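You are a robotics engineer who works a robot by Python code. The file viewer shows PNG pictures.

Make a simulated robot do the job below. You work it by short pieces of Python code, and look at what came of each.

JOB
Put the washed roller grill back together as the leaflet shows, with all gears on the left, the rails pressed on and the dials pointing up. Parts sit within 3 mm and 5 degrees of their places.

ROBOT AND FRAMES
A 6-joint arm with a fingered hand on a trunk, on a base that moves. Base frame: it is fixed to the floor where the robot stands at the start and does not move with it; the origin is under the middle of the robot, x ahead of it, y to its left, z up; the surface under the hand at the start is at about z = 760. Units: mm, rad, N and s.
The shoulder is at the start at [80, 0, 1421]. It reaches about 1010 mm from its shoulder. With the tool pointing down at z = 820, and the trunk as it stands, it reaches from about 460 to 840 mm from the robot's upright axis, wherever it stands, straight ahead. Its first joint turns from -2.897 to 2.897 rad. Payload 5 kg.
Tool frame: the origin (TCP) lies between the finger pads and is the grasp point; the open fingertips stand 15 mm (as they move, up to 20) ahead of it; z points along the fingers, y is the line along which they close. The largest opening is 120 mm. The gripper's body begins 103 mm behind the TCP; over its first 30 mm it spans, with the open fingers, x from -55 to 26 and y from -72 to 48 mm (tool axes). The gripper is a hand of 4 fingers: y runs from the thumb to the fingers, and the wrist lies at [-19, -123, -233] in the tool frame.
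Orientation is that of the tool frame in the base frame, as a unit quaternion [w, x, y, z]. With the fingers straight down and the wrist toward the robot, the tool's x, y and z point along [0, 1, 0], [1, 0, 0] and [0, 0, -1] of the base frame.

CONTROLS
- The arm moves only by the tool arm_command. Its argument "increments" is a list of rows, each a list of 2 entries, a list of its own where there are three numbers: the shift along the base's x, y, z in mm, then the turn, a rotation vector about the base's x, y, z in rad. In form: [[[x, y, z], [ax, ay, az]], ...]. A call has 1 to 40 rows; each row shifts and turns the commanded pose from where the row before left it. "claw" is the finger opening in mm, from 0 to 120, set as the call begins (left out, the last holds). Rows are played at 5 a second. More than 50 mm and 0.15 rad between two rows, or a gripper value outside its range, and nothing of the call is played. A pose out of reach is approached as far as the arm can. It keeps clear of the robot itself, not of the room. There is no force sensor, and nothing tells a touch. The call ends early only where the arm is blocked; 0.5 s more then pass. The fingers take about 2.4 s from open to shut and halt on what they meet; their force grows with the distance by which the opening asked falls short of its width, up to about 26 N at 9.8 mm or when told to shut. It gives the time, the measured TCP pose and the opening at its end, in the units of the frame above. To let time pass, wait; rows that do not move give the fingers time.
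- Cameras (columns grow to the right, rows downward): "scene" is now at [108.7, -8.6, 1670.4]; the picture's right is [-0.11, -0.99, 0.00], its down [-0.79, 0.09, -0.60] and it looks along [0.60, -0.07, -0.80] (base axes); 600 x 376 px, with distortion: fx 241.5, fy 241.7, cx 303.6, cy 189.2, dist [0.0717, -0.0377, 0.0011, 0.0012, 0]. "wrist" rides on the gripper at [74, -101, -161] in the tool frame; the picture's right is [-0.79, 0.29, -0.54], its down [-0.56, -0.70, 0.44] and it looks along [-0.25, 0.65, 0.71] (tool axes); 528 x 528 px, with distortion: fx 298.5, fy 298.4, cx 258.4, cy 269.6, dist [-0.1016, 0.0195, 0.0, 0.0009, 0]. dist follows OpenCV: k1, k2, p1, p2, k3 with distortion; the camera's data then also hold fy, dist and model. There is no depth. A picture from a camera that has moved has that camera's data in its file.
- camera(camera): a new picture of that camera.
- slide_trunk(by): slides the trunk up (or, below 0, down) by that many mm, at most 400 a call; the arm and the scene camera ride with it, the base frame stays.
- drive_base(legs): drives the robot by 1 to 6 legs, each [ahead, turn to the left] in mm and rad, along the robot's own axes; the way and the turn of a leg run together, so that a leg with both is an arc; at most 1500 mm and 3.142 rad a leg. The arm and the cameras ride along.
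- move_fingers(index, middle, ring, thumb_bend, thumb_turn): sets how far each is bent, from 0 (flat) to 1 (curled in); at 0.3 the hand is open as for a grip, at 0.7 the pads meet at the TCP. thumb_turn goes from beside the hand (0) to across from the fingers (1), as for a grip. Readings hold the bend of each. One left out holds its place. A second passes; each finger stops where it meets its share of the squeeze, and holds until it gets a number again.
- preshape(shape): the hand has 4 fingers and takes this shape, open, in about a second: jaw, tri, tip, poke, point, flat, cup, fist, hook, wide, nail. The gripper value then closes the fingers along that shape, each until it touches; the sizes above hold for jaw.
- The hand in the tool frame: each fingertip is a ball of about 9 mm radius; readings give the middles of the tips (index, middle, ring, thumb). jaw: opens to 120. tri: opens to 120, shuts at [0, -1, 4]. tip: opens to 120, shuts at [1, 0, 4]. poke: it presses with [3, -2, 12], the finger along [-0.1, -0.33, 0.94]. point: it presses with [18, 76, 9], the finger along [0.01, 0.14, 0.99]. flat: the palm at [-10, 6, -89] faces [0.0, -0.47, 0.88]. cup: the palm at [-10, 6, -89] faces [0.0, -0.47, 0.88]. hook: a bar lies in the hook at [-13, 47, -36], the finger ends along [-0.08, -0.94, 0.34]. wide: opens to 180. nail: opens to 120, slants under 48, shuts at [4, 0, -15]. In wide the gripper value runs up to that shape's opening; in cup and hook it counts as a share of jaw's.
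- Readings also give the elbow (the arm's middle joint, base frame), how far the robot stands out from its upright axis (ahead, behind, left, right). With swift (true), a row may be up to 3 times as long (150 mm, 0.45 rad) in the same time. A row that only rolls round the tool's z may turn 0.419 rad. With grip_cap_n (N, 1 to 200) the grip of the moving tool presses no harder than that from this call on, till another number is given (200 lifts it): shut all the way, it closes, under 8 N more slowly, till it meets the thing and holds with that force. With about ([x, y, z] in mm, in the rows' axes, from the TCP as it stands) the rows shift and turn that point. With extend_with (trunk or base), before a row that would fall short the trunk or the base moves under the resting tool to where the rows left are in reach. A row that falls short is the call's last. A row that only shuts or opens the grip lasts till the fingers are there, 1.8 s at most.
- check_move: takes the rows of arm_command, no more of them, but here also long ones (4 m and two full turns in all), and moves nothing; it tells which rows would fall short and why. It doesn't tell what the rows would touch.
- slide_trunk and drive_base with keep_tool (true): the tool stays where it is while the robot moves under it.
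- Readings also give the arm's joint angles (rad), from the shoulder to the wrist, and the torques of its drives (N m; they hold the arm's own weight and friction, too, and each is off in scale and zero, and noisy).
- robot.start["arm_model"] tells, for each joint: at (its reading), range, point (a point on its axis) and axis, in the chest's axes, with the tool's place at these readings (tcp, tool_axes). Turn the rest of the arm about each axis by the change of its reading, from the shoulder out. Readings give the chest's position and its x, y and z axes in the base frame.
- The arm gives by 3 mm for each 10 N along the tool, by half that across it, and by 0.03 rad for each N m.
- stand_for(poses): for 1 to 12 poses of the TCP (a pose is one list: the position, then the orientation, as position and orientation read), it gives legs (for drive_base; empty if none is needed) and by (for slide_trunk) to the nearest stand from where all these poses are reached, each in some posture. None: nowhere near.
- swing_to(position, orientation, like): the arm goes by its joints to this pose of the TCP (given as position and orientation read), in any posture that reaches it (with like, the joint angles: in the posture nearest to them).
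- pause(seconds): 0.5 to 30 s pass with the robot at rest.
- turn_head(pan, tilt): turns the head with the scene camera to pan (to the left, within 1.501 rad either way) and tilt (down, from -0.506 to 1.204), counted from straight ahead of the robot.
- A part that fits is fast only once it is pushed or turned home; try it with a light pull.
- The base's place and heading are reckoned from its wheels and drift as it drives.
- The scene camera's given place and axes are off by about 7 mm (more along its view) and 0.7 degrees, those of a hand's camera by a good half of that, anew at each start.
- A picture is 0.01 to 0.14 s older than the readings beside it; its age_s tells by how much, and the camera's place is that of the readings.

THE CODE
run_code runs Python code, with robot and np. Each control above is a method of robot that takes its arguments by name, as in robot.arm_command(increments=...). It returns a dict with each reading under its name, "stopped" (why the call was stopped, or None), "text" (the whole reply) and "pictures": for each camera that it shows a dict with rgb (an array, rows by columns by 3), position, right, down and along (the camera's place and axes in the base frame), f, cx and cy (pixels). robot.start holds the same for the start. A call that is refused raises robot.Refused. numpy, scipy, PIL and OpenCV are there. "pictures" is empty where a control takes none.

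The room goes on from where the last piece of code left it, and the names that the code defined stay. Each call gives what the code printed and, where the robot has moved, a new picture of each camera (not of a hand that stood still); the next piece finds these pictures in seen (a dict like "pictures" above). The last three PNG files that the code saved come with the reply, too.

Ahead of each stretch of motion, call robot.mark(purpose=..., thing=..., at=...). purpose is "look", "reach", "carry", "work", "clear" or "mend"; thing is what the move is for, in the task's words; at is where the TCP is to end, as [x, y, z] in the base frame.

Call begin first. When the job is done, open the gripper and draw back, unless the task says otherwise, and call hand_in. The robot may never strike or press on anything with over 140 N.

Request:
begin()

```text
The code runs in /workdir/runs/start0.
time: 0.0
position: [702.9, 128.5, 1023.7]
orientation: [0.0, 0.707, 0.707, 0.0]
width: 119.6
shape: jaw
bend: [0.3, 0.3, 0.3, 0.3, 0.97]
fingertips: [[8.3, 68.3, 3.7], [-14.3, 68.9, 4.4], [-35.6, 69.6, -0.5], [0.7, -68.4, 2.2]]
joint angles: [-0.215, 0.476, 0.0, 1.763, -0.129, -1.604, 0.169]
joint torques: [0.84, 22.71, -0.26, 8.99, -0.24, 1.28, 0.24]
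elbow: [295.1, 48.8, 1075.8]
trunk travel left (down, up): [-700.0, 140.0]
robot x, y, heading: [3.9, -3.3, -0.001]
stands out: [795.0, 296.0, 338.0, 338.0]
chest position: [-0.3, 0.7, 1421.2]
chest axes: [[1.0, 0.0, -0.0001], [0.0, 1.0, 0.0], [0.0001, 0.0, 1.0]]
head pan, tilt: [-0.11, 0.925]
at 0 s; pictures: scene, wrist
```

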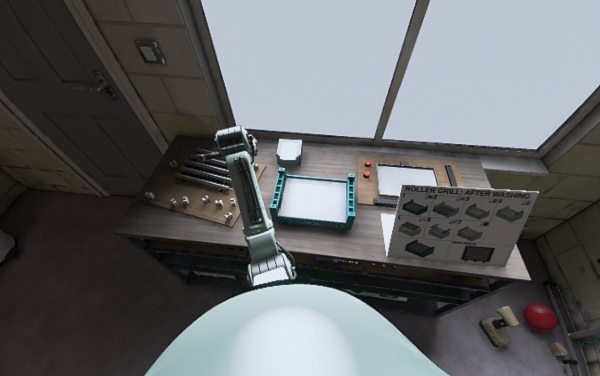

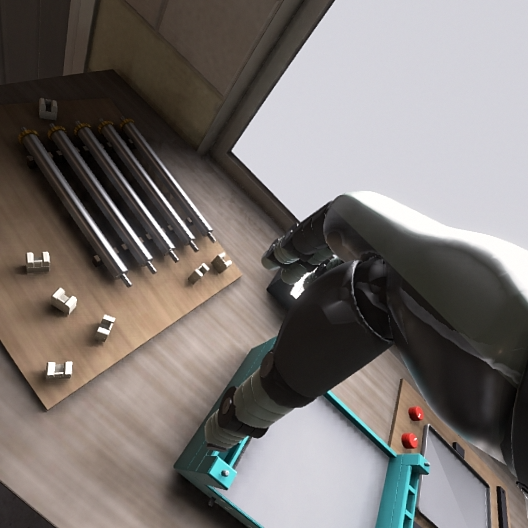

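```python
import numpy as np, cv2
from PIL import Image
S=robot.start
print(S.keys())
for k,v in S.items():
    if k not in ('pictures','text'): print(k,v)
for c,p in S['pictures'].items():
    print(c,{k:v for k,v in p.items() if k!='rgb'})
def crop(img,x0,y0,x1,y1,s,name):
    im=Image.fromarray(img).crop((x0,y0,x1,y1)).resize((int((x1-x0)*s),int((y1-y0)*s)),Image.LANCZOS); im.save(name); return im
sc=S['pictures']['scene']['rgb']
crop(sc,370,150,560,290,6,'a.png')
crop(sc,130,115,380,250,5,'b.png')
```

```text
dict_keys(['stopped', 'text', 'time', 'position', 'orientation', 'width', 'shape', 'bend', 'fingertips', 'joint angles', 'joint torques', 'elbow', 'trunk travel left (down, up)', 'robot x, y, heading', 'stands out', 'chest position', 'chest axes', 'head pan, tilt', 'pictures', 'arm_model'])
stopped None
time 0.0
position [702.9, 128.5, 1023.7]
orientation [0.0, 0.707, 0.707, 0.0]
width 119.6
shape jaw
bend [0.3, 0.3, 0.3, 0.3, 0.97]
fingertips [[8.3, 68.3, 3.7], [-14.3, 68.9, 4.4], [-35.6, 69.6, -0.5], [0.7, -68.4, 2.2]]
joint angles [-0.215, 0.476, 0.0, 1.763, -0.129, -1.604, 0.169]
joint torques [0.84, 22.71, -0.26, 8.99, -0.24, 1.28, 0.24]
elbow [295.1, 48.8, 1075.8]
trunk travel left (down, up) [-700.0, 140.0]
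robot x, y, heading [3.9, -3.3, -0.001]
stands out [795.0, 296.0, 338.0, 338.0]
chest position [-0.3, 0.7, 1421.2]
chest axes [[1.0, 0.0, -0.0001], [0.0, 1.0, 0.0], [0.0001, 0.0, 1.0]]
head pan, tilt [-0.11, 0.925]
arm_model {'at': [-0.21502, 0.47578, 0.0, 1.76261, -0.12881, -1.60361, 0.16842], 'range': [[-2.86234, 2.86234], [-1.15192, 2.16421], [0.0, 0.0], [0.03491, 2.56563], [-2.86234, 2.86234], [-2.00713, 2.00713], [-3.00197, 3.00197]], 'point': [[79.9, -0.1, 105.1], [79.9, -0.1, 0.1], [134.5, 11.9, -108.5], [295.7, 47.1, -344.1], [402.6, 70.4, -307.1], [579.9, 109.1, -164.0], [622.0, 109.2, -219.9]], 'axis': [[0.0001, 0.0, -1.0], [0.2134, -0.977, 0.0], [0.0, 0.0, 0.0], [0.2134, -0.977, 0.0], [0.7671, 0.1675, 0.6193], [0.1339, -0.9859, 0.1008], [0.6018, 0.0001, -0.7986]], 'slides': [False, False, False, False, False, False, False], 'tcp': [702.8, 128.6, -397.0], 'tool_axes': [[0.0, 1.0, 0.0001], [1.0, 0.0, 0.0], [0.0, 0.0001, -1.0]]}
scene {'position': array([ 108.7,   -8.6, 1670.4]), 'right': array([-1.096e-01, -9.940e-01,  1.000e-04]), 'down': array([-0.7943,  0.0875, -0.6011]), 'along': array([ 0.5975, -0.0659, -0.7992]), 'f': 241.5, 'cx': 303.6, 'cy': 189.2, 'fy': 241.7, 'dist': array([ 0.0717, -0.0377,  0.0011,  0.0012,  0.    ]), 'model': 'radial', 'age_s': 0.04}
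wrist {'position': array([ 602. ,  200.7, 1184.7]), 'right': array([ 0.2894, -0.7888,  0.5422]), 'down': array([-0.7008, -0.5605, -0.4414]), 'along': array([ 0.6521, -0.2523, -0.7149]), 'f': 298.5, 'cx': 258.4, 'cy': 269.6, 'fy': 298.4, 'dist': array([-0.1016,  0.0195,  0.    ,  0.0009,  0.    ]), 'model': 'radial', 'age_s': 0.046}
at 0 s; pictures: a.png, b.png
```

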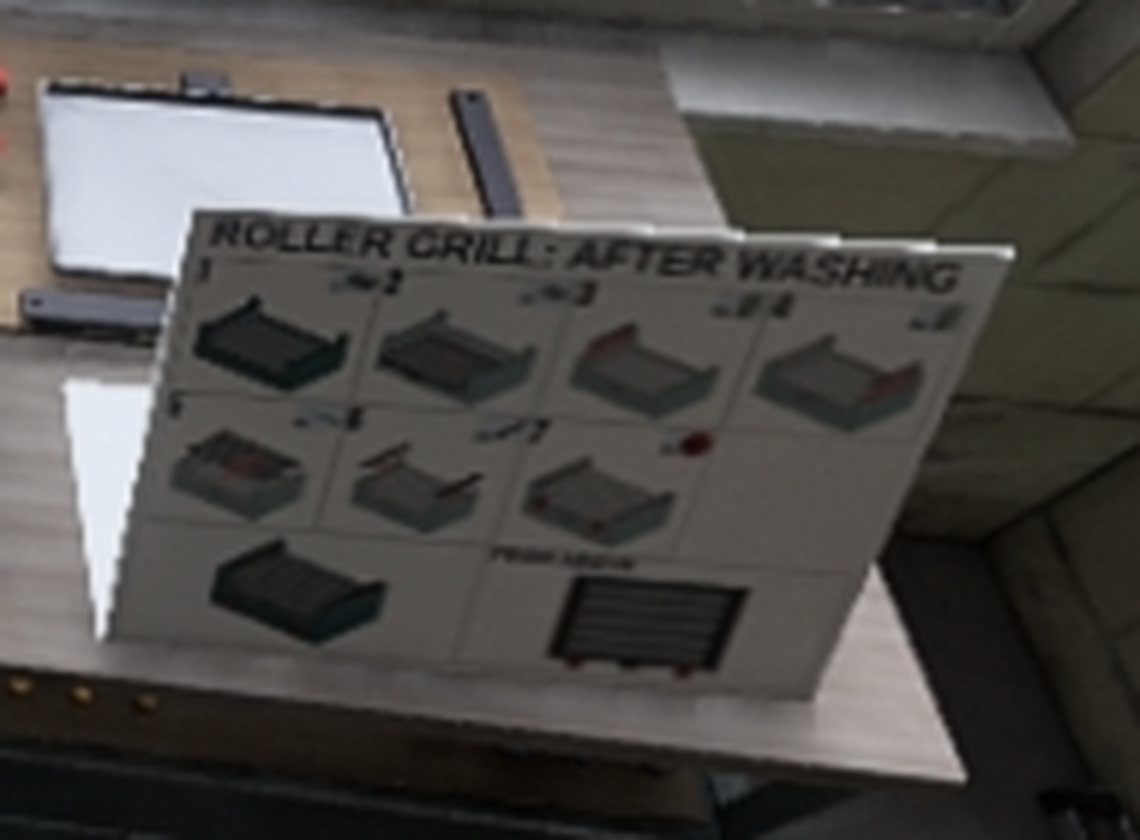

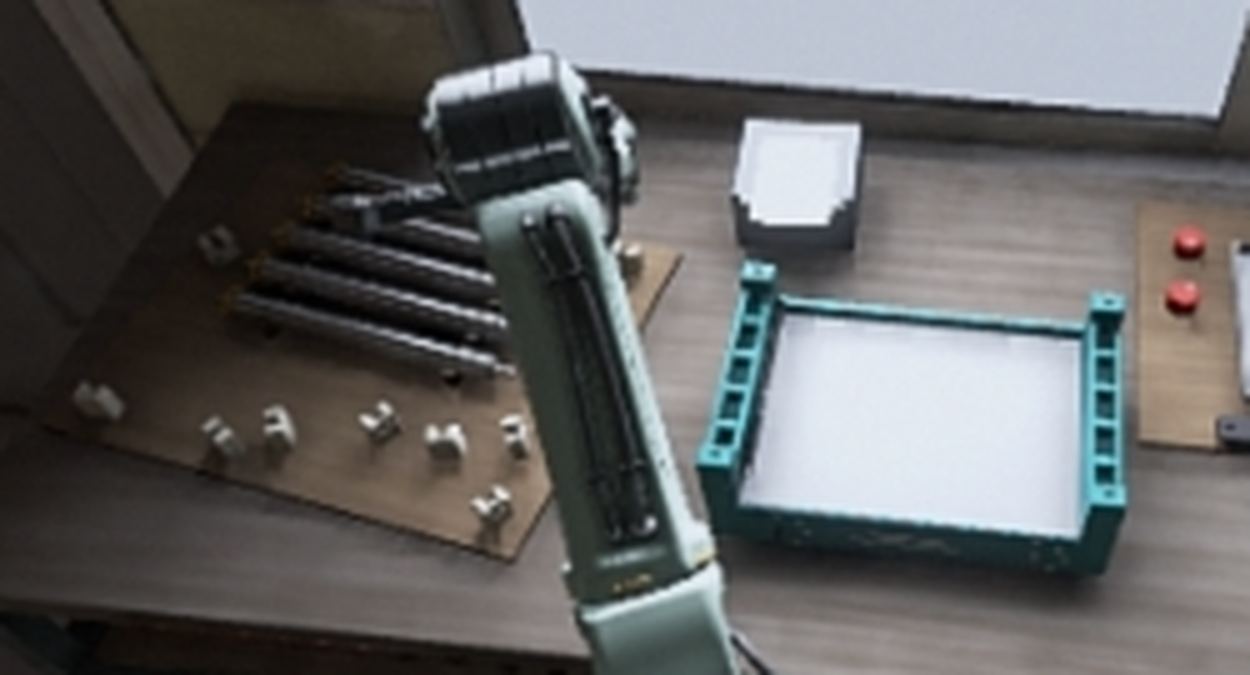

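```python
wr=S['pictures']['wrist']['rgb']
crop(wr,0,80,264,420,4,'a.png')
crop(wr,160,320,528,528,3.5,'b.png')
crop(sc,340,145,480,220,9,'c.png')
```

```text
at 0 s; pictures: a.png, b.png, c.png
```

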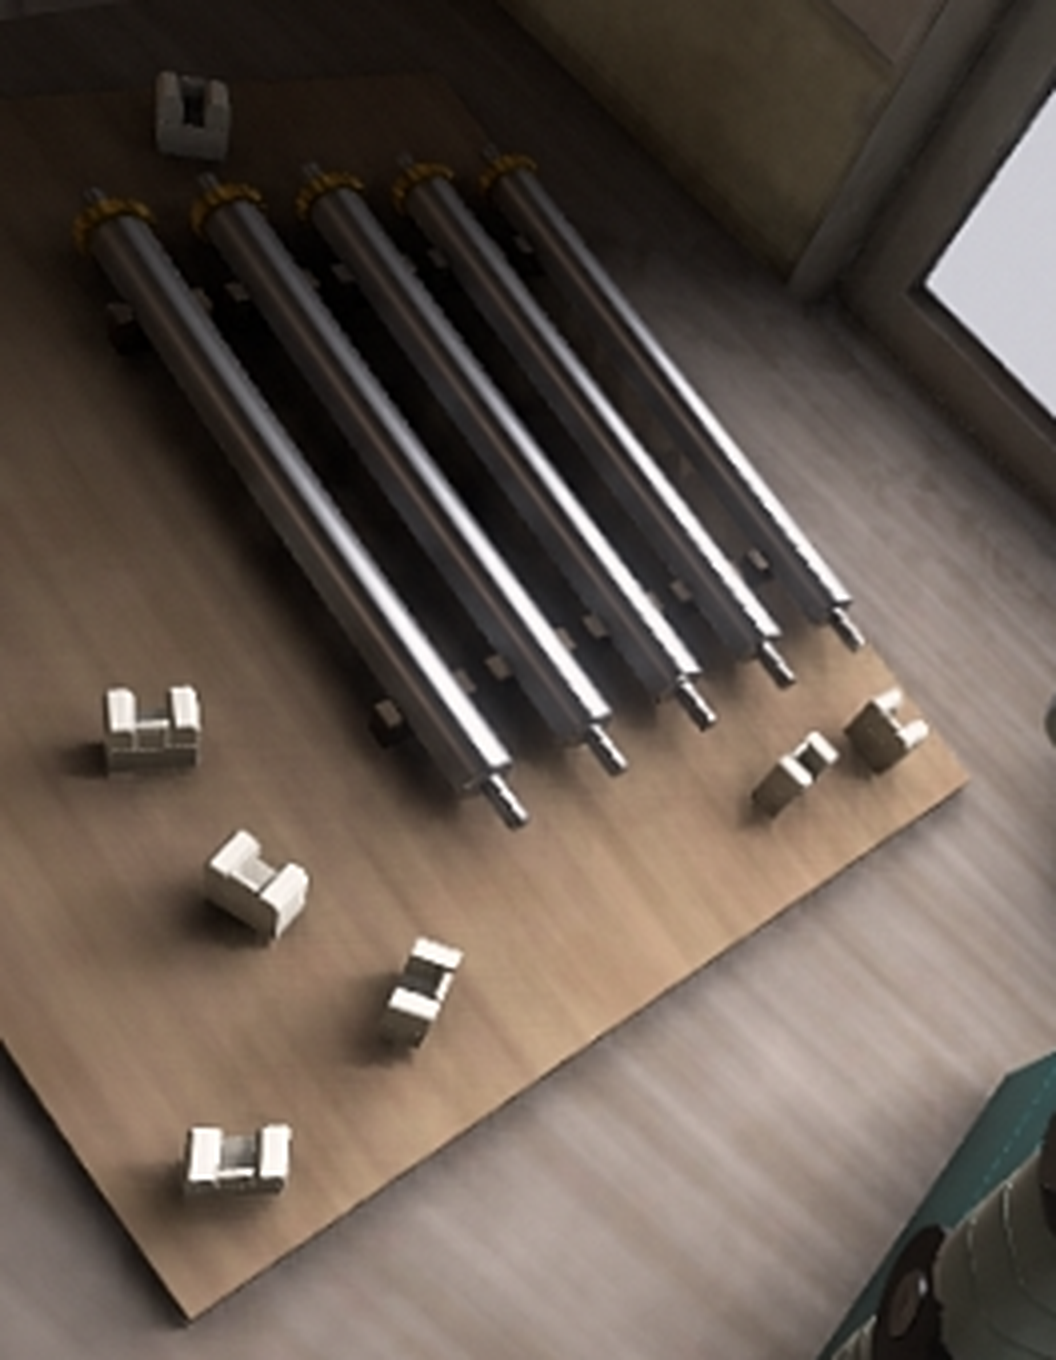

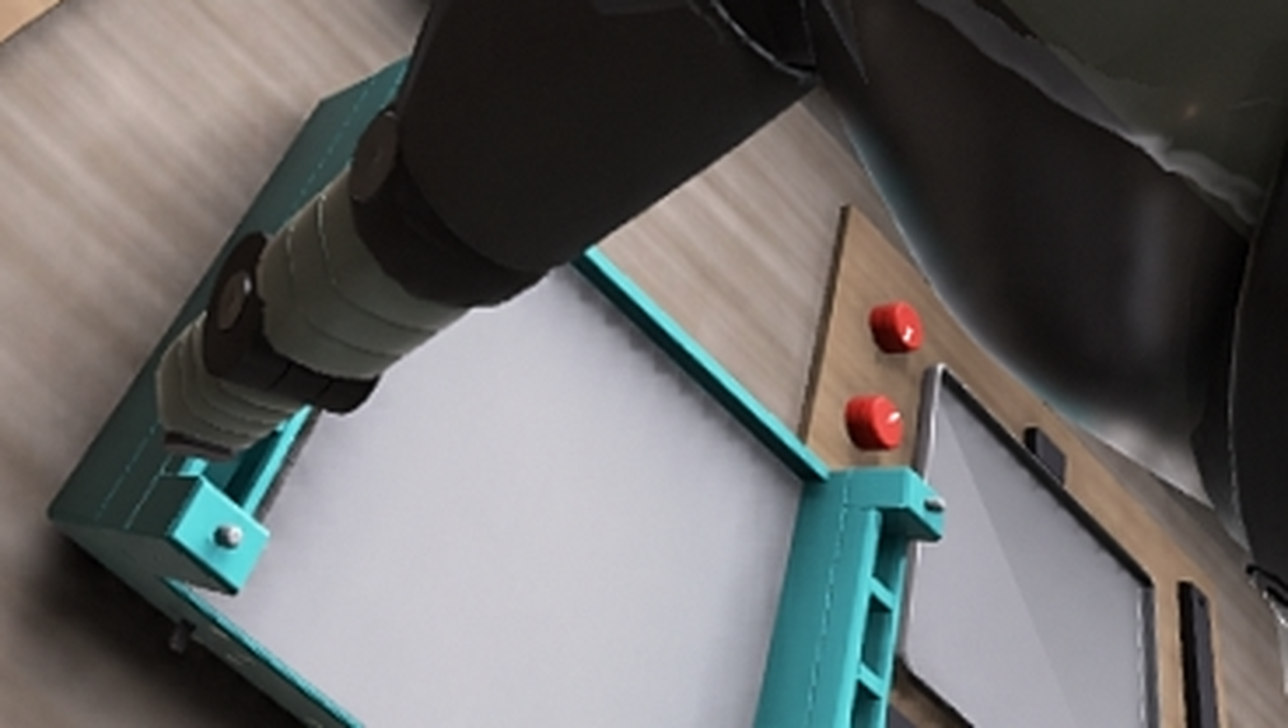

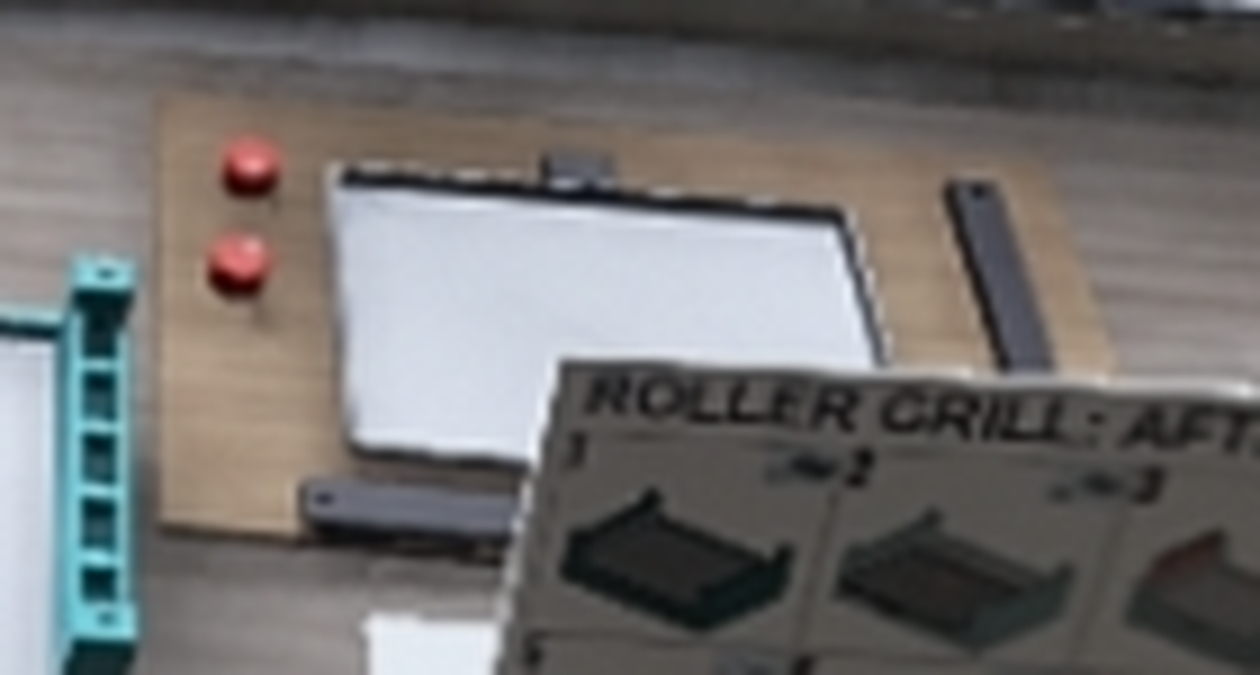

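```python
from scipy.spatial.transform import Rotation as Rot
from scipy.optimize import least_squares
np.set_printoptions(precision=2,suppress=True,linewidth=160)
def Kmat(p): return np.array([[p['f'],0,p['cx']],[0,p['fy'],p['cy']],[0,0,1.]])
def camR(p):
    R=np.array([p['right'],p['down'],p['along']],float).T
    u,s,vt=np.linalg.svd(R); return u@vt
def ray(p,uv):
    uv=np.array(uv,float).reshape(-1,1,2)
    n=cv2.undistortPointsIter(uv,Kmat(p),np.array(p['dist'],float),None,None,(cv2.TERM_CRITERIA_COUNT|cv2.TERM_CRITERIA_EPS,100,1e-9)).reshape(-1,2)
    d=np.c_[n,np.ones(len(n))]@camR(p).T
    return d/np.linalg.norm(d,axis=1,keepdims=True)
def onz(p,uv,z):
    d=ray(p,uv); o=np.array(p['position'],float)
    return o+d*((z-o[2])/d[:,2])[:,None]
def proj(p,X):
    X=np.array(X,float).reshape(-1,3)
    c=(X-np.array(p['position']))@camR(p)
    x=c[:,0]/c[:,2]; y=c[:,1]/c[:,2]; r2=x*x+y*y
    k1,k2,p1,p2,k3=p['dist']
    g=1+k1*r2+k2*r2*r2+k3*r2**3
    xd=x*g+2*p1*x*y+p2*(r2+2*x*x); yd=y*g+p1*(r2+2*y*y)+2*p2*x*y
    return np.c_[p['f']*xd+p['cx'],p['fy']*yd+p['cy']]
def tri(obs):
    A=np.zeros((3,3));b=np.zeros(3)
    for p,uv in obs:
        d=ray(p,uv)[0];M=np.eye(3)-np.outer(d,d);A+=M;b+=M@np.array(p['position'])
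    X=np.linalg.solve(A,b)
    return X,[ (proj(p,X)[0]-np.array(uv)) for p,uv in obs]
s0=S['pictures']['scene']; w0=S['pictures']['wrist']
def cs(x0,y0,s,u,v): return (x0+u/s-0.5,y0+v/s-0.5)
print('table corners',onz(s0,[(176,135),(115,233),(531,280),(480,157)],760))
print('left mat',onz(s0,[cs(130,115,5,512,560),cs(130,115,5,683,256),cs(130,115,5,30,420)],762))
print('left mat w',onz(w0,[cs(0,80,4,188,1322),cs(0,80,4,968,778)],762))
print('tri mat',tri([(s0,cs(130,115,5,512,560)),(w0,cs(0,80,4,188,1322))]),tri([(s0,cs(130,115,5,683,256)),(w0,cs(0,80,4,968,778))]))
print('pin FL',tri([(s0,cs(130,115,5,715,455)),(w0,cs(160,320,3.5,228,535))]))
print('pin BR',tri([(s0,cs(130,115,5,1108,301)),(w0,cs(160,320,3.5,937,505))]))
print('dials',tri([(s0,cs(130,115,5,1190,240)),(w0,cs(160,320,3.5,900,326))]),tri([(s0,cs(130,115,5,1183,295)),(w0,cs(160,320,3.5,880,420))]))
print('leaflet bottom',onz(s0,[cs(370,150,6,105,638),cs(370,150,6,812,698)],760))
print('leaflet top rays',onz(s0,[cs(370,150,6,195,212),cs(370,150,6,1012,250)],1000),onz(s0,[cs(370,150,6,195,212),cs(370,150,6,1012,250)],950))
print('tray',onz(s0,[cs(340,145,9,335,170),cs(340,145,9,848,208),cs(340,145,9,350,440)],780))
print('rails',onz(s0,[cs(340,145,9,322,497),cs(340,145,9,978,190)],780))
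print('bin',onz(s0,[cs(130,115,5,740,248),cs(130,115,5,855,250)],760))
print('blocks',onz(s0,[cs(130,115,5,*q) for q in [(217,243),(98,400),(222,437),(278,425),(380,420),(445,440),(513,433),(490,505),(628,258)]],775))
```

```text
table corners [[1242.2   580.64  760.  ]
 [ 653.38  700.86  760.  ]
 [ 297.88 -846.87  760.  ]
 [ 895.56 -996.93  760.  ]]
left mat [[626.67 236.67 762.  ]
 [956.77  89.11 762.  ]
 [819.26 670.08 762.  ]]
left mat w [[625.19 221.95 762.  ]
 [953.43  79.4  762.  ]]
tri mat (array([621.97, 227.28, 774.53]), [array([ 1.53, -0.68]), array([-6.58, -0.4 ])]) (array([933.03,  86.46, 786.99]), [array([-0.01,  0.06]), array([ 0.12, -0.12])])
pin FL (array([631.37,  52.54, 888.73]), [array([ 0.49, -0.72]), array([-3.28,  1.59])])
pin BR (array([ 746.69, -280.84,  888.21]), [array([-0.03,  0.2 ]), array([ 0.39, -0.4 ])])
dials (array([ 893.62, -412.63,  787.82]), [array([-0.05,  0.74]), array([ 1.1 , -1.22])]) (array([ 825.94, -387.31,  788.85]), [array([-0.05,  0.41]), array([ 0.66, -0.68])])
leaflet bottom [[ 434.37 -368.56  760.  ]
 [ 355.73 -785.42  760.  ]]
leaflet top rays [[ 591.51 -406.34 1000.  ]
 [ 517.15 -839.94 1000.  ]] [[ 627.52 -436.01  950.  ]
 [ 547.62 -901.94  950.  ]]
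tray [[ 894.39 -461.28  780.  ]
 [ 835.93 -723.46  780.  ]
 [ 713.98 -415.54  780.  ]]
rails [[ 681.68 -391.77  780.  ]
 [ 840.65 -796.67  780.  ]]
bin [[963.43  31.34 760.  ]
 [947.88 -85.24 760.  ]]
blocks [[1010.65  544.82  775.  ]
 [ 825.    608.18  775.  ]
 [ 771.65  492.2   775.  ]
 [ 779.31  446.65  775.  ]
 [ 774.77  358.95  775.  ]
 [ 746.46  299.84  775.  ]
 [ 747.32  241.17  775.  ]
 [ 674.54  255.35  775.  ]
 [ 947.79  142.1   775.  ]]
at 0 s; pictures: none, as the robot has not moved
```

```python
AM=S['arm_model']
q_at=np.array(AM['at']); JP=np.array(AM['point']); JA=np.array(AM['axis']); JR=np.array(AM['range'])
T0p=np.array(AM['tcp']); T0R=np.array(AM['tool_axes']).T
u_,s_,vt_=np.linalg.svd(T0R); T0R=u_@vt_
def rv(v): return Rot.from_rotvec(v).as_matrix()
def fk(q,full=False):
    R=np.eye(3);t=np.zeros(3);pts=[]
    for i in range(7):
        pts.append(R@JP[i]+t)
        if i==2: continue
        a=JA[i]/np.linalg.norm(JA[i]); Ri=cv2.Rodrigues(a*(q[i]-q_at[i]))[0]
        t=R@(JP[i]-Ri@JP[i])+t; R=R@Ri
    if full: return R@T0p+t,R@T0R,np.array(pts)
    return R@T0p+t,R@T0R
def q2R(q): return Rot.from_quat([q[1],q[2],q[3],q[0]]).as_matrix()
def R2q(R):
    x,y,z,w=Rot.from_matrix(R).as_quat(); return [float(w),float(x),float(y),float(z)]
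def Rz(a): return rv([0,0,a])
RD=np.array([[0,1,0],[1,0,0],[0,0,-1.]]).T
def Rdown(yaw_deg,tilt_deg=0,roll_deg=0):
    # tool y has heading yaw; tilt>0 points the fingers ahead (toward tool y); roll about horizontal tool y
    return Rz(np.radians(yaw_deg))@rv([np.radians(roll_deg),0,0])@rv([0,-np.radians(tilt_deg),0])@RD
IDX=[0,1,3,4,5,6]
def ik(p,R,chest,head=0.,q0=None):
    Rc=Rz(head); pc=Rc.T@(np.array(p)-np.array(chest)); Rt=Rc.T@R
    q=np.array(q_at if q0 is None else q0,float)
    def f(x):
        qq=q.copy();qq[IDX]=x;a,b=fk(qq)
        return np.r_[a-pc,300*cv2.Rodrigues(b@Rt.T)[0].ravel()]
    r=least_squares(f,np.clip(q[IDX],JR[IDX,0]+1e-4,JR[IDX,1]-1e-4),bounds=(JR[IDX,0],JR[IDX,1]))
    q[IDX]=r.x; pts=fk(q,True)[2]@Rc.T+np.array(chest)
    return q,np.linalg.norm(r.fun),pts
CAMT=np.array([74,-101,-161.])
Rw=camR(w0); Rtool0=q2R(S['orientation']); CAMR=Rtool0.T@Rw; CAMT=Rtool0.T@(w0['position']-np.array(S['position']))
print(CAMR,CAMT)
def wcam(p,R):
    d=dict(w0); d['position']=np.array(p)+R@CAMT; M=R@CAMR; d['right'],d['down'],d['along']=M.T; return d
LEAF=np.array([[434,-368,760],[356,-785,760],[505,-815,1020],[577,-394,1020.]])
ch=np.array(S['chest position'])
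for p,yaw,tilt in [((400,-400,1060),-10,0),((380,-440,1060),0,0),((350,-450,1080),-20,0),((400,-420,1080),-20,-10),((400,-420,1080),-40,0),((400,-420,1080),-60,0)]:
    R=Rdown(yaw,tilt); q,e,pts=ik(p,R,ch)
    print(p,yaw,tilt,q,round(e,1),'elbow',pts[3],proj(wcam(p,R),LEAF).round().tolist())
crop(sc,90,200,560,376,2.6,'a.png')
```

```text
[[-0.79 -0.56 -0.25]
 [ 0.29 -0.7   0.65]
 [-0.54  0.44  0.71]] [  72.2 -100.9 -161. ]
(400, -400, 1060) -10 0 [ 1.11  0.4   0.    2.03  0.55 -1.95 -0.6 ] 0.0 elbow [ 164.79 -172.41 1060.63] [[131.0, 361.0], [338.0, 470.0], [472.0, 368.0], [257.0, 195.0]]
(380, -440, 1060) 0 0 [ 1.2   0.49  0.    1.87  0.66 -1.99 -0.81] 0.0 elbow [ 160.77 -209.6  1079.98] [[120.0, 334.0], [317.0, 492.0], [472.0, 394.0], [257.0, 179.0]]
(350, -450, 1080) -20 0 [ 1.24  0.45  0.    2.03  0.53 -1.97 -0.55] 0.0 elbow [ 148.7  -198.11 1070.58] [[97.0, 327.0], [312.0, 406.0], [420.0, 293.0], [189.0, 147.0]]
(400, -420, 1080) -20 -10 [ 1.05  0.49  0.    1.96  0.34 -2.01 -0.48] 19.3 elbow [ 191.69 -194.46 1079.75] [[131.0, 332.0], [336.0, 405.0], [461.0, 312.0], [223.0, 166.0]]
(400, -420, 1080) -40 0 [ 1.03  0.38  0.    2.14  0.21 -1.9  -0.2 ] 0.0 elbow [ 176.17 -160.29 1057.9 ] [[100.0, 377.0], [317.0, 368.0], [398.0, 250.0], [152.0, 177.0]]
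(400, -420, 1080) -60 0 [ 0.93  0.36  0.    2.18 -0.08 -1.9   0.07] 0.0 elbow [ 187.73 -143.91 1054.29] [[96.0, 392.0], [296.0, 313.0], [350.0, 186.0], [87.0, 185.0]]
at 0 s; pictures: a.png
```

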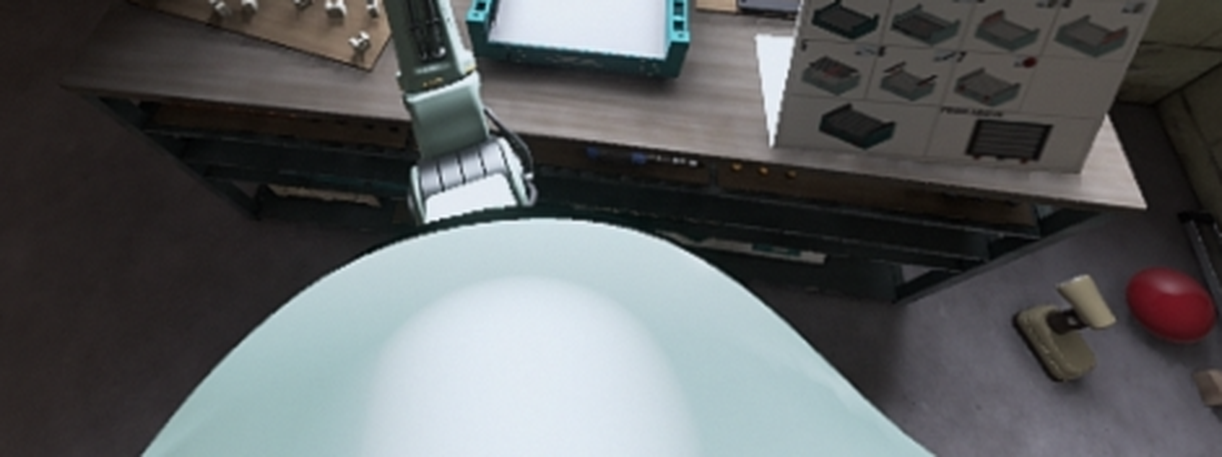

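```python
HANDPOLY=np.array([(262,262),(275,238),(330,203),(362,190),(440,225),(528,250),(528,500),(490,470),(440,412),(400,355),(390,345),(310,402),(268,425),(265,437),(245,437),(225,450),(205,445),(205,420),(225,385),(262,360),(283,315),(300,295),(280,280)],np.int32)
MASK=np.zeros((528,528),np.uint8); cv2.fillPoly(MASK,[HANDPOLY],1)
def vis(uv):
    u=np.round(uv).astype(int); ok=(u>=3).all(1)&(u<525).all(1)
    r=np.zeros(len(u),bool); r[ok]=MASK[u[ok,1],u[ok,0]]==0; return r
g=np.array([LEAF[0]*(1-a)*(1-b)+LEAF[1]*a*(1-b)+LEAF[2]*a*b+LEAF[3]*(1-a)*b for a in np.linspace(0.02,.98,9) for b in np.linspace(0.03,.9,7)])
nl=np.cross(LEAF[1]-LEAF[0],LEAF[3]-LEAF[0]); nl/=np.linalg.norm(nl); nl*=np.sign(nl[2]); print(nl)
rng=np.random.default_rng(0); res=[]
for i in range(60000):
    p=np.array([rng.uniform(250,560),rng.uniform(-620,-250),rng.uniform(900,1150)]); yaw=rng.uniform(-110,-10); tilt=rng.uniform(-20,35); roll=rng.uniform(-15,15)
    if nl@(p-LEAF[0])<140: continue
    R=Rdown(yaw,tilt,roll); c=wcam(p,R)
    if (((g-c['position'])@c['along'])/np.linalg.norm(g-c['position'],axis=1)).min()<0.55: continue
    if vis(proj(c,g)).mean()<0.99: continue
    res.append((cv2.contourArea(proj(c,LEAF).astype(np.float32)),p,yaw,tilt,roll))
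res.sort(key=lambda r:-r[0]); print(len(res)); n=0
for a,p,yaw,tilt,roll in res[:300]:
    q,e,pts=ik(p,Rdown(yaw,tilt,roll),ch)
    if e<1 and abs(q[5])<1.95:
        print(int(a),p,round(yaw),round(tilt),round(roll),q,pts[3]); n+=1
        if n>14: break
print(cv2.contourArea(proj(s0,LEAF).astype(np.float32)))
```

```text
[-0.86  0.16  0.49]
3320
94376 [ 359.71 -391.68  948.72] -82 -8 -4 [ 0.85  0.18  0.    2.03 -0.34 -1.8   0.42] [ 151.95  -81.45 1027.22]
76906 [ 282.46 -423.89  991.74] -66 0 -4 [ 1.13  0.09  0.    2.24 -0.07 -1.69 -0.02] [ 111.78  -66.85 1019.2 ]
76630 [ 288.57 -391.99  967.8 ] -71 -10 8 [ 1.19  0.1   0.    2.19  0.1  -1.81  0.14] [ 108.81  -72.64 1019.99]
75916 [ 327.3  -425.66  996.37] -68 -8 -5 [ 1.01  0.25  0.    2.1  -0.16 -1.86  0.07] [ 152.3  -115.01 1035.79]
75769 [ 328.65 -353.36  932.03] -81 -7 9 [ 1.   -0.04  0.    2.21 -0.07 -1.63  0.43] [  91.46  -17.46 1012.88]
75454 [ 306.16 -381.51  922.81] -75 2 12 [ 1.13 -0.13  0.    2.21  0.04 -1.37  0.27] [  73.07   14.57 1012.6 ]
74519 [ 325.71 -396.58  985.72] -76 -4 -6 [ 0.91  0.14  0.    2.19 -0.32 -1.8   0.23] [ 136.94  -72.93 1023.08]
73721 [ 365.76 -373.    946.7 ] -84 -2 -9 [ 0.73  0.13  0.    2.05 -0.51 -1.77  0.49] [ 146.85  -59.07 1022.32]
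73605 [ 374.98 -415.78  976.75] -88 12 -14 [ 0.66  0.14  0.    2.   -0.75 -1.61  0.52] [ 156.05  -58.15 1023.84]
71295 [ 256.1  -384.95  974.21] -69 -8 7 [ 1.27  0.05  0.    2.26  0.14 -1.82  0.04] [  97.26  -56.15 1016.66]
71029 [ 355.08 -388.94  958.78] -76 -5 -1 [ 0.89  0.12  0.    2.12 -0.24 -1.73  0.32] [ 135.31  -68.59 1022.08]
70123 [ 358.48 -417.37  984.08] -73 0 -10 [ 0.84  0.18  0.    2.09 -0.39 -1.71  0.21] [ 153.82  -82.38 1027.76]
70001 [ 334.18 -382.36  944.85] -72 -1 0 [ 0.94  0.    0.    2.18 -0.2  -1.58  0.26] [ 103.41  -31.64 1014.28]
69894 [ 334.07 -414.14  949.39] -75 22 3 [ 0.91 -0.19  0.    2.18 -0.37 -1.04  0.45] [  57.08   29.9  1013.98]
69519 [ 283.44 -418.44 1014.38] -66 -7 -3 [ 1.12  0.2   0.    2.22 -0.07 -1.9  -0.02] [ 131.34 -107.39 1030.24]
9447.296404855326
at 0 s; pictures: none, as the robot has not moved
```

```python
from scipy.spatial.transform import Slerp
import pickle
CMD={'p':np.array(S['position'],float),'R':Rdown(0)}
LAST={'r':S}
PICS={'s0':s0,'w0':w0}
def pose(r=None):
    r=r or LAST['r']; return np.array(r['position'],float),q2R(r['orientation'])
def plan(wps,step=40.,astep=0.13,ease=True,start=None,smooth=0):
    p0,R0=start or (CMD['p'],CMD['R'])
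    P=[np.array(p0,float)];Rs=[R0]
    for p,R in wps:
        P.append(np.array(p,float));Rs.append(Rs[-1] if R is None else R)
    L=[0]
    for i in range(1,len(P)):
        a=np.linalg.norm(Rot.from_matrix(Rs[i]@Rs[i-1].T).as_rotvec())
        L.append(L[-1]+max(np.linalg.norm(P[i]-P[i-1])/step,a/astep,1e-3))
    L=np.array(L);P=np.array(P)
    if ease and L[-1]>2.5:
        n=int(np.ceil(L[-1]+1.4)); w=np.ones(n); w[0]=0.55; w[-1]=0.3; w[-2]=0.75
    else:
        n=max(1,int(np.ceil(L[-1]-1e-6))); w=np.ones(n)
    s=np.cumsum(w)/w.sum()*L[-1]; s[-1]=L[-1]
    sl=Slerp(L,Rot.from_matrix(np.array(Rs)))
    pp=np.array([np.interp(s,L,P[:,k]) for k in range(3)]).T; RR=sl(np.clip(s,0,L[-1])).as_matrix()
    for _ in range(smooth):
        e=np.vstack([P[0],pp]); pp[:-1]=0.25*e[:-2]+0.5*e[1:-1]+0.25*e[2:]
    rows=[];pl=P[0];Rl=Rs[0]
    for p,R in zip(pp,RR):
        rows.append([(p-pl).tolist(),Rot.from_matrix(R@Rl.T).as_rotvec().tolist()]);pl=p;Rl=R
    return rows,list(zip(pp,RR))
def report(r):
    p,R=pose(r)
    print('t',r['time'],'pos',p,'err',p-CMD['p'],'aerr deg',np.degrees(Rot.from_matrix(R@CMD['R'].T).as_rotvec()),'w',r['width'],'stop',r['stopped'])
    print('  q',r['joint angles'],'tq',r['joint torques'],'chest',r['chest position'],'elbow',r['elbow'])
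def go(wps,claw=None,step=40.,astep=0.13,ease=True,smooth=0,name=None,quiet=False,**kw):
    rows,ps=plan(wps,step,astep,ease,smooth=smooth)
    for i in range(0,len(rows),40):
        a=dict(increments=rows[i:i+40],**kw)
        if claw is not None: a['claw']=claw
        r=robot.arm_command(**a); LAST['r']=r
        if r['stopped']: break
    CMD['p'],CMD['R']=ps[-1][0].copy(),ps[-1][1].copy()
    if not quiet or r['stopped']: report(r)
    if r['stopped']:
        print(r['text']); raise RuntimeError('stopped')
    if name: snap(name)
    return r
def snap(name,cams=('wrist','scene')):
    for c in cams:
        r=robot.camera(camera=c); p=r['pictures'][c]; p['tool']=pose(r) if 'position' in r else pose(); p['rd']={k:v for k,v in (r if 'position' in r else LAST['r']).items() if k not in('pictures','text')}
        PICS[c[0]+name]=p
def chk(wps,**kw):
    rows,ps=plan(wps,**kw); print(len(rows),robot.check_move(increments=rows[:40])['text'])
pL=np.array([345,-415,995.]);RL=Rdown(-73,0,-6)
print(vis(proj(wcam(pL,RL),g)).mean(),proj(wcam(pL,RL),LEAF),ik(pL,RL,ch)[:2])
pM=np.array([610,-170,1015.]);RM=Rdown(-32)
print(proj(wcam(pM,RM),[(631,52,888),(747,-281,888),(810,0,888),(570,-230,888)]))
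chk([(pM,RM),((480,-325,1005),Rdown(-55,0,-3)),(pL,RL)])
```

```text
1.0 [[ 57.33 344.63]
 [271.36 240.47]
 [329.76  85.01]
 [  0.48   7.45]] (array([ 0.9 ,  0.16,  0.  ,  2.16, -0.3 , -1.72,  0.2 ]), np.float64(7.6474998690365e-13))
[[-121.1   351.29]
 [ 256.66  259.63]
 [  17.04  171.69]
 [ 245.32  401.87]]
19 every row is in reach
fingertips at the last pose, as now bent (base frame): [[372.0, -478.0, 990.0], [352.0, -485.0, 991.0], [331.0, -492.0, 998.0], [325.0, -349.0, 993.0]]
at 0 s; pictures: scene, wrist
```

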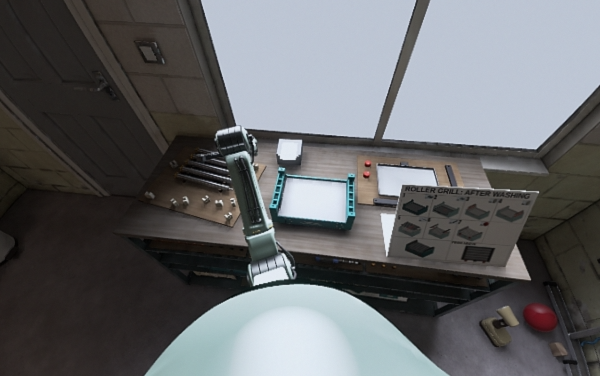

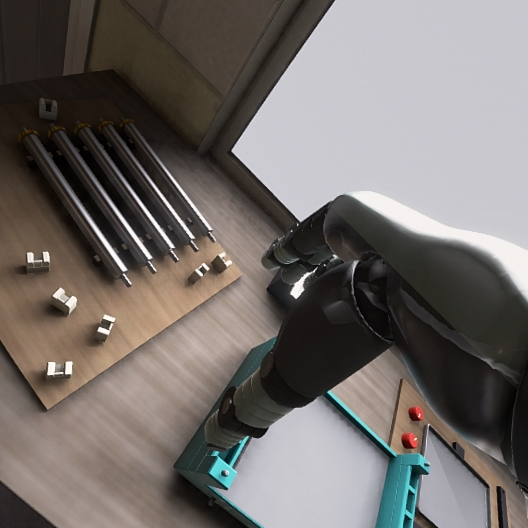

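```python
GR=[(631,52,888),(747,-281,888),(810,0,888),(570,-230,888),(620,65,760),(555,-240,760)]
for p,y in [((540,-230,1000),0),((520,-250,1000),0),((520,-250,1000),-10),((500,-270,1000),0),((500,-270,990),8),((500,-250,1020),0)]:
    R=Rdown(y); uv=proj(wcam(p,R),GR); print(p,y,uv.round().tolist(),vis(uv),ik(p,R,ch)[:2])
```

```text
(540, -230, 1000) 0 [[-2.0, 137.0], [285.0, 251.0], [140.0, 106.0], [206.0, 338.0], [-9.0, 211.0], [168.0, 378.0]] [False False  True  True False  True] (array([ 0.64,  0.25,  0.  ,  2.04,  0.37, -1.74, -0.47]), np.float64(1.7658094938052576e-12))
(520, -250, 1000) 0 [[-3.0, 117.0], [278.0, 234.0], [136.0, 93.0], [197.0, 312.0], [-10.0, 193.0], [162.0, 357.0]] [False  True  True  True False  True] (array([ 0.71,  0.25,  0.  ,  2.05,  0.41, -1.76, -0.52]), np.float64(3.8553082408300657e-13))
(520, -250, 1000) -10 [[-68.0, 129.0], [257.0, 217.0], [86.0, 82.0], [189.0, 311.0], [-58.0, 213.0], [157.0, 356.0]] [False  True  True  True False  True] (array([ 0.67,  0.22,  0.  ,  2.1 ,  0.29, -1.72, -0.36]), np.float64(2.9123585721775947e-13))
(500, -270, 1000) 0 [[-3.0, 98.0], [271.0, 218.0], [133.0, 80.0], [189.0, 287.0], [-10.0, 176.0], [156.0, 337.0]] [False  True  True  True False  True] (array([ 0.77,  0.24,  0.  ,  2.05,  0.44, -1.78, -0.56]), np.float64(3.5040636720219573e-13))
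(500, -270, 990) 8 [[45.0, 89.0], [292.0, 230.0], [172.0, 88.0], [203.0, 285.0], [28.0, 164.0], [165.0, 335.0]] [ True False  True  True  True  True] (array([ 0.79,  0.26,  0.  ,  1.99,  0.52, -1.8 , -0.69]), np.float64(1.3923737144427707e-13))
(500, -250, 1020) 0 [[14.0, 124.0], [273.0, 233.0], [140.0, 100.0], [198.0, 304.0], [4.0, 194.0], [164.0, 348.0]] [ True  True  True  True  True  True] (array([ 0.74,  0.25,  0.  ,  2.12,  0.43, -1.84, -0.51]), np.float64(1.797546735911271e-13))
at 0 s; pictures: none, as the robot has not moved
```

```python
robot.mark(purpose='look',thing='leaflet and grill body',at=pL.tolist())
go([((500,-255,1010),Rdown(1))],name='1')
go([((430,-340,1000),Rdown(-36,0,-3)),(pL,RL)],name='2',smooth=1)
print(LAST['r']['text'])
Image.fromarray(PICS['w1']['rgb']).resize((1320,1320),Image.LANCZOS).save('a.png')
Image.fromarray(PICS['w2']['rgb']).resize((1320,1320),Image.LANCZOS).save('b.png')
```

```text
t 3.1 pos [ 501.2 -255.3 1009.8] err [ 1.2 -0.3 -0.2] aerr deg [ 0.   -0.16 -0.27] w 119.4 stop None
  q [0.747, 0.241, 0.0, 2.098, 0.442, -1.81, -0.536] tq [-0.08, 16.07, -0.28, 7.71, 0.63, 1.07, 0.25] chest [-0.4, 0.5, 1421.2] elbow [180.0, -88.7, 1033.7]
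t 6.0 pos [ 345.5 -413.6  994.2] err [ 0.5  1.4 -0.8] aerr deg [ 0.13 -0.3  -0.08] w 119.4 stop None
  q [0.902, 0.159, 0.0, 2.164, -0.3, -1.728, 0.199] tq [0.82, 14.55, 0.12, 7.54, -0.59, 1.12, 0.17] chest [-0.4, 0.5, 1421.2] elbow [140.8, -80.8, 1022.5]
time: 6.0
position: [345.5, -413.6, 994.2]
orientation: [0.007, 0.988, 0.147, -0.049]
width: 119.4
shape: jaw
bend: [0.3, 0.3, 0.3, 0.3, 0.97]
fingertips: [[8.3, 68.3, 3.7], [-14.3, 68.9, 4.4], [-35.6, 69.6, -0.5], [0.7, -68.4, 2.2]]
joint angles: [0.902, 0.159, 0.0, 2.164, -0.3, -1.728, 0.199]
joint torques: [0.82, 14.55, 0.12, 7.54, -0.59, 1.12, 0.17]
elbow: [140.8, -80.8, 1022.5]
joints allow a turn about the tool's z of: [0.873, -1.396]
trunk travel left (down, up): [-700.0, 140.0]
robot x, y, heading: [3.9, -3.3, -0.001]
stands out: [417.0, 296.0, 338.0, 508.0]
chest position: [-0.4, 0.5, 1421.2]
chest axes: [[1.0, 0.0, 0.0], [0.0, 1.0, 0.0], [0.0, 0.0, 1.0]]
head pan, tilt: [-0.11, 0.925]
at 6 s; pictures: scene, wrist, a.png, b.png
```

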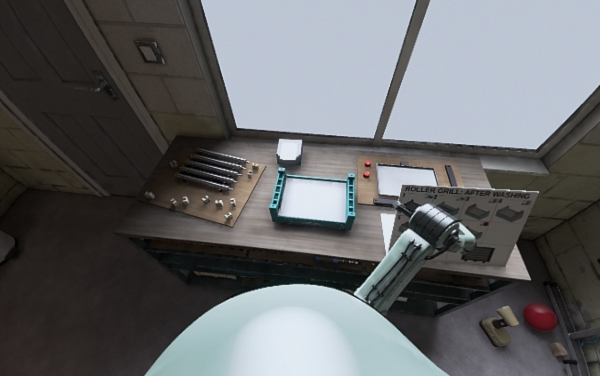

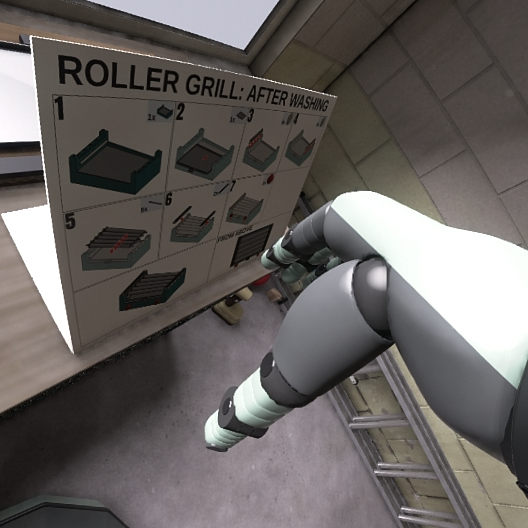

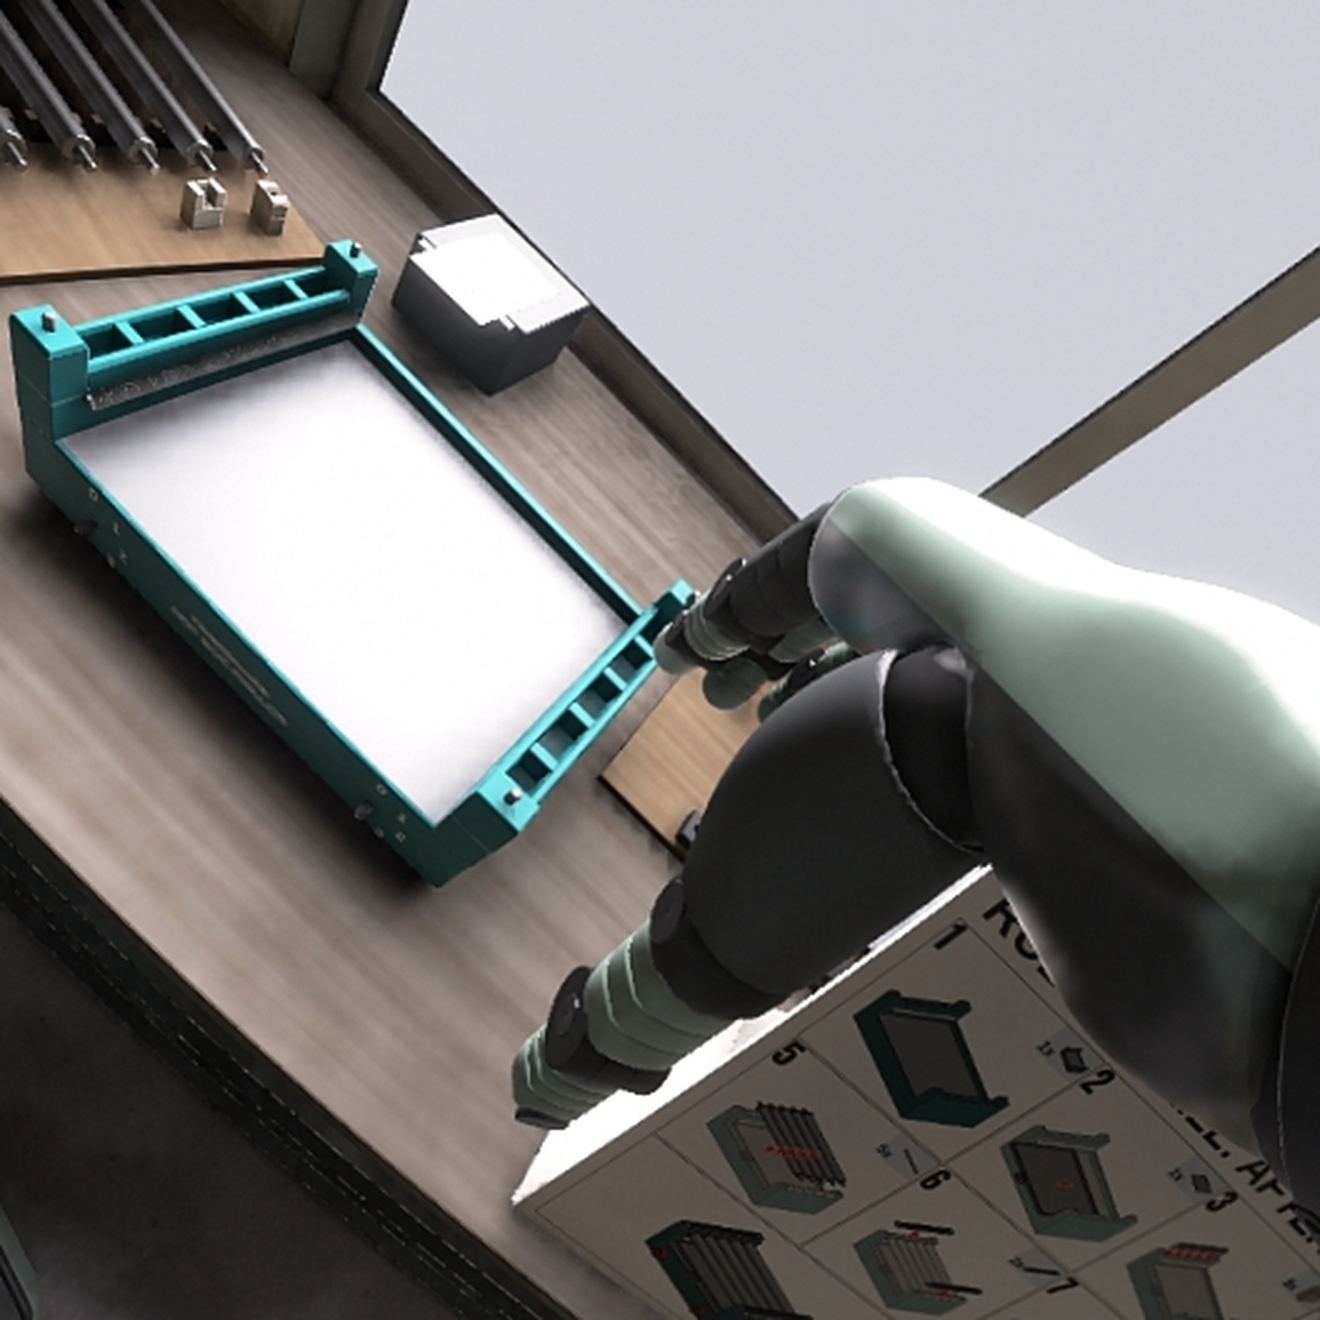

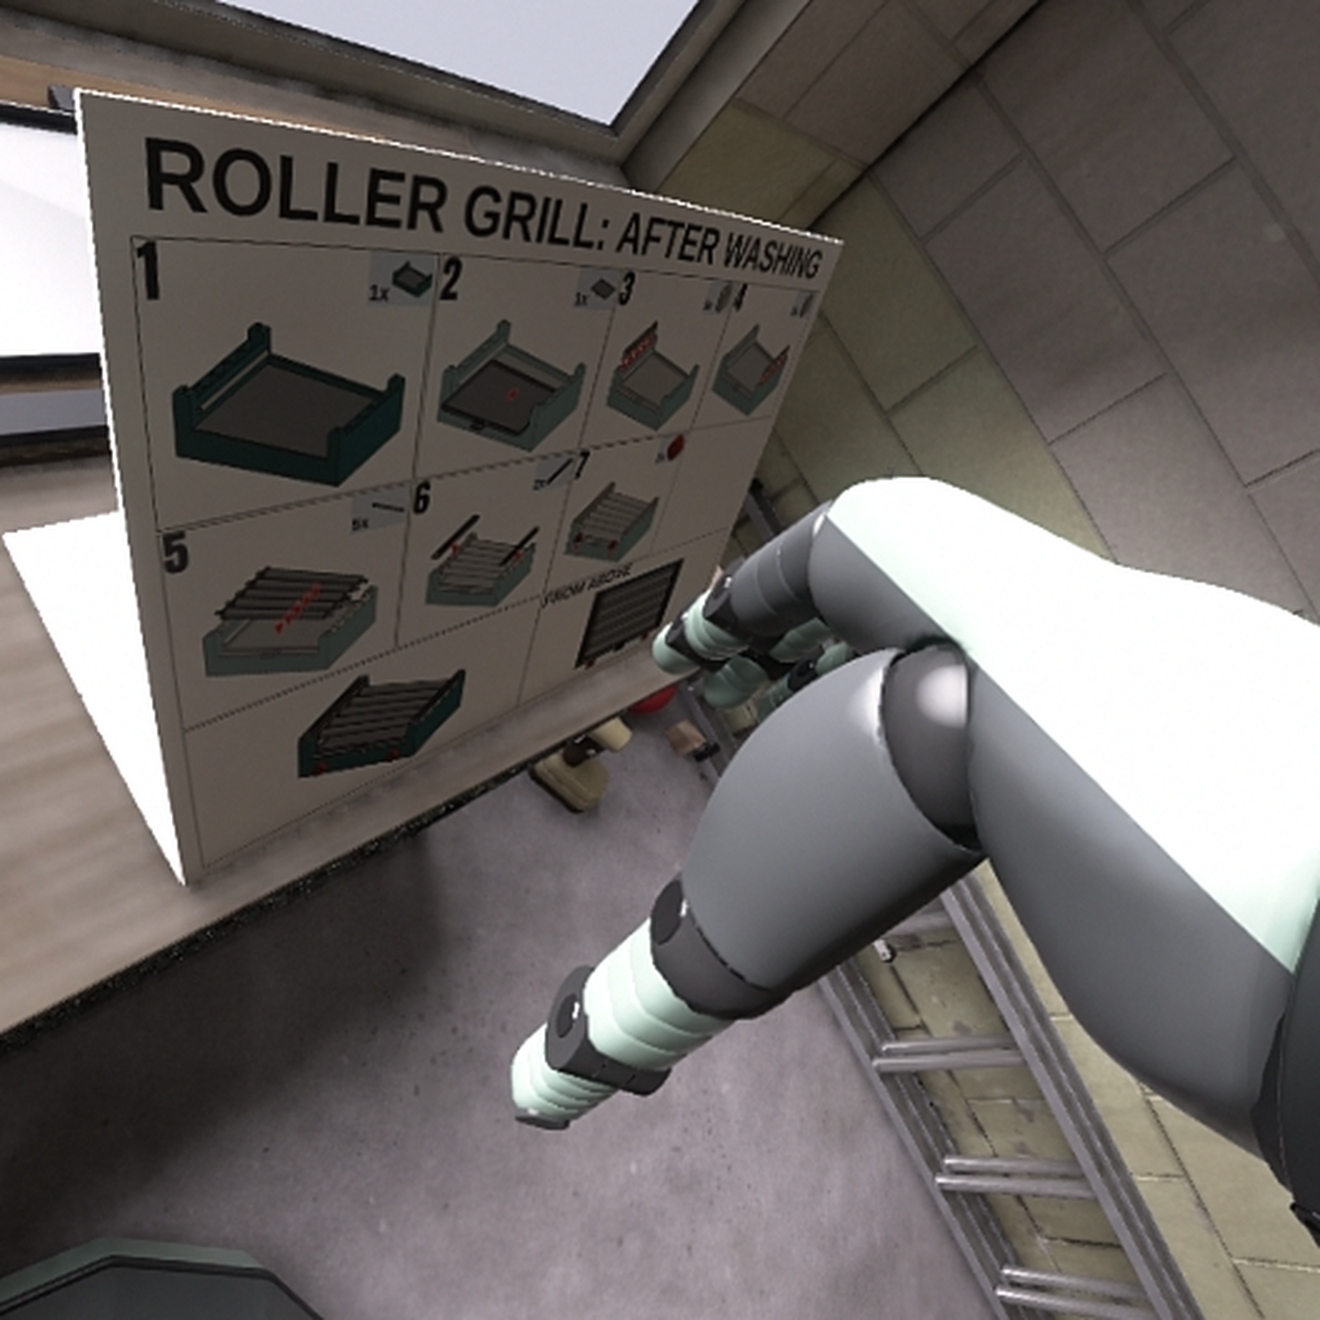

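```python
w1,w2=PICS['w1'],PICS['w2']
def c25(u,v): return (u/2.5-0.5,v/2.5-0.5)
sA=lambda u,v: cs(370,150,6,u,v)
TL=tri([(w2,c25(77,92)),(s0,sA(195,212))]);TR=tri([(w2,c25(842,243)),(s0,sA(1012,250))]);BL=tri([(w2,c25(187,885)),(s0,sA(105,638)),(w1,c25(515,1200))])
print(TL,TR,BL)
def rect(p,O,ex,ey,W,H,s,gain=1.):
    a,b=np.meshgrid(np.arange(int(W*s))/s,np.arange(int(H*s))/s)
    X=O+a[...,None]*ex+b[...,None]*ey
    uv=proj(p,X.reshape(-1,3)).reshape(a.shape+(2,)).astype(np.float32)
    im=cv2.remap(p['rgb'],uv[...,0],uv[...,1],cv2.INTER_LANCZOS4)
    return np.clip(im.astype(float)*gain,0,255).astype(np.uint8)
ex=TR[0]-TL[0];W=np.linalg.norm(ex);ex/=W;ey=BL[0]-TL[0];H=np.linalg.norm(ey);ey/=H;print(W,H,ex@ey)
Image.fromarray(rect(w2,TL[0],ex,ey,W,H,3.6,2.2)).save('a.png')
Image.fromarray(rect(w1,TL[0]+ey*25,ex,ey,330,200,4.5,2.2)).save('b.png')
LEAF=np.array([BL[0],BL[0]+ex*W,TR[0],TL[0]])
```

```text
(array([ 595.21, -415.61,  993.25]), [array([-9.16, -1.  ]), array([1.6 , 0.13])]) (array([ 491.86, -803.54, 1025.08]), [array([-0.7 , -5.91]), array([0.57, 2.66])]) (array([ 425.52, -365.53,  775.4 ]), [array([-9.85, -2.07]), array([1.09, 0.78]), array([0.65, 5.21])])
402.72442036061705 280.6389495362069 -0.07807320839339438
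at 6 s; pictures: a.png, b.png
```

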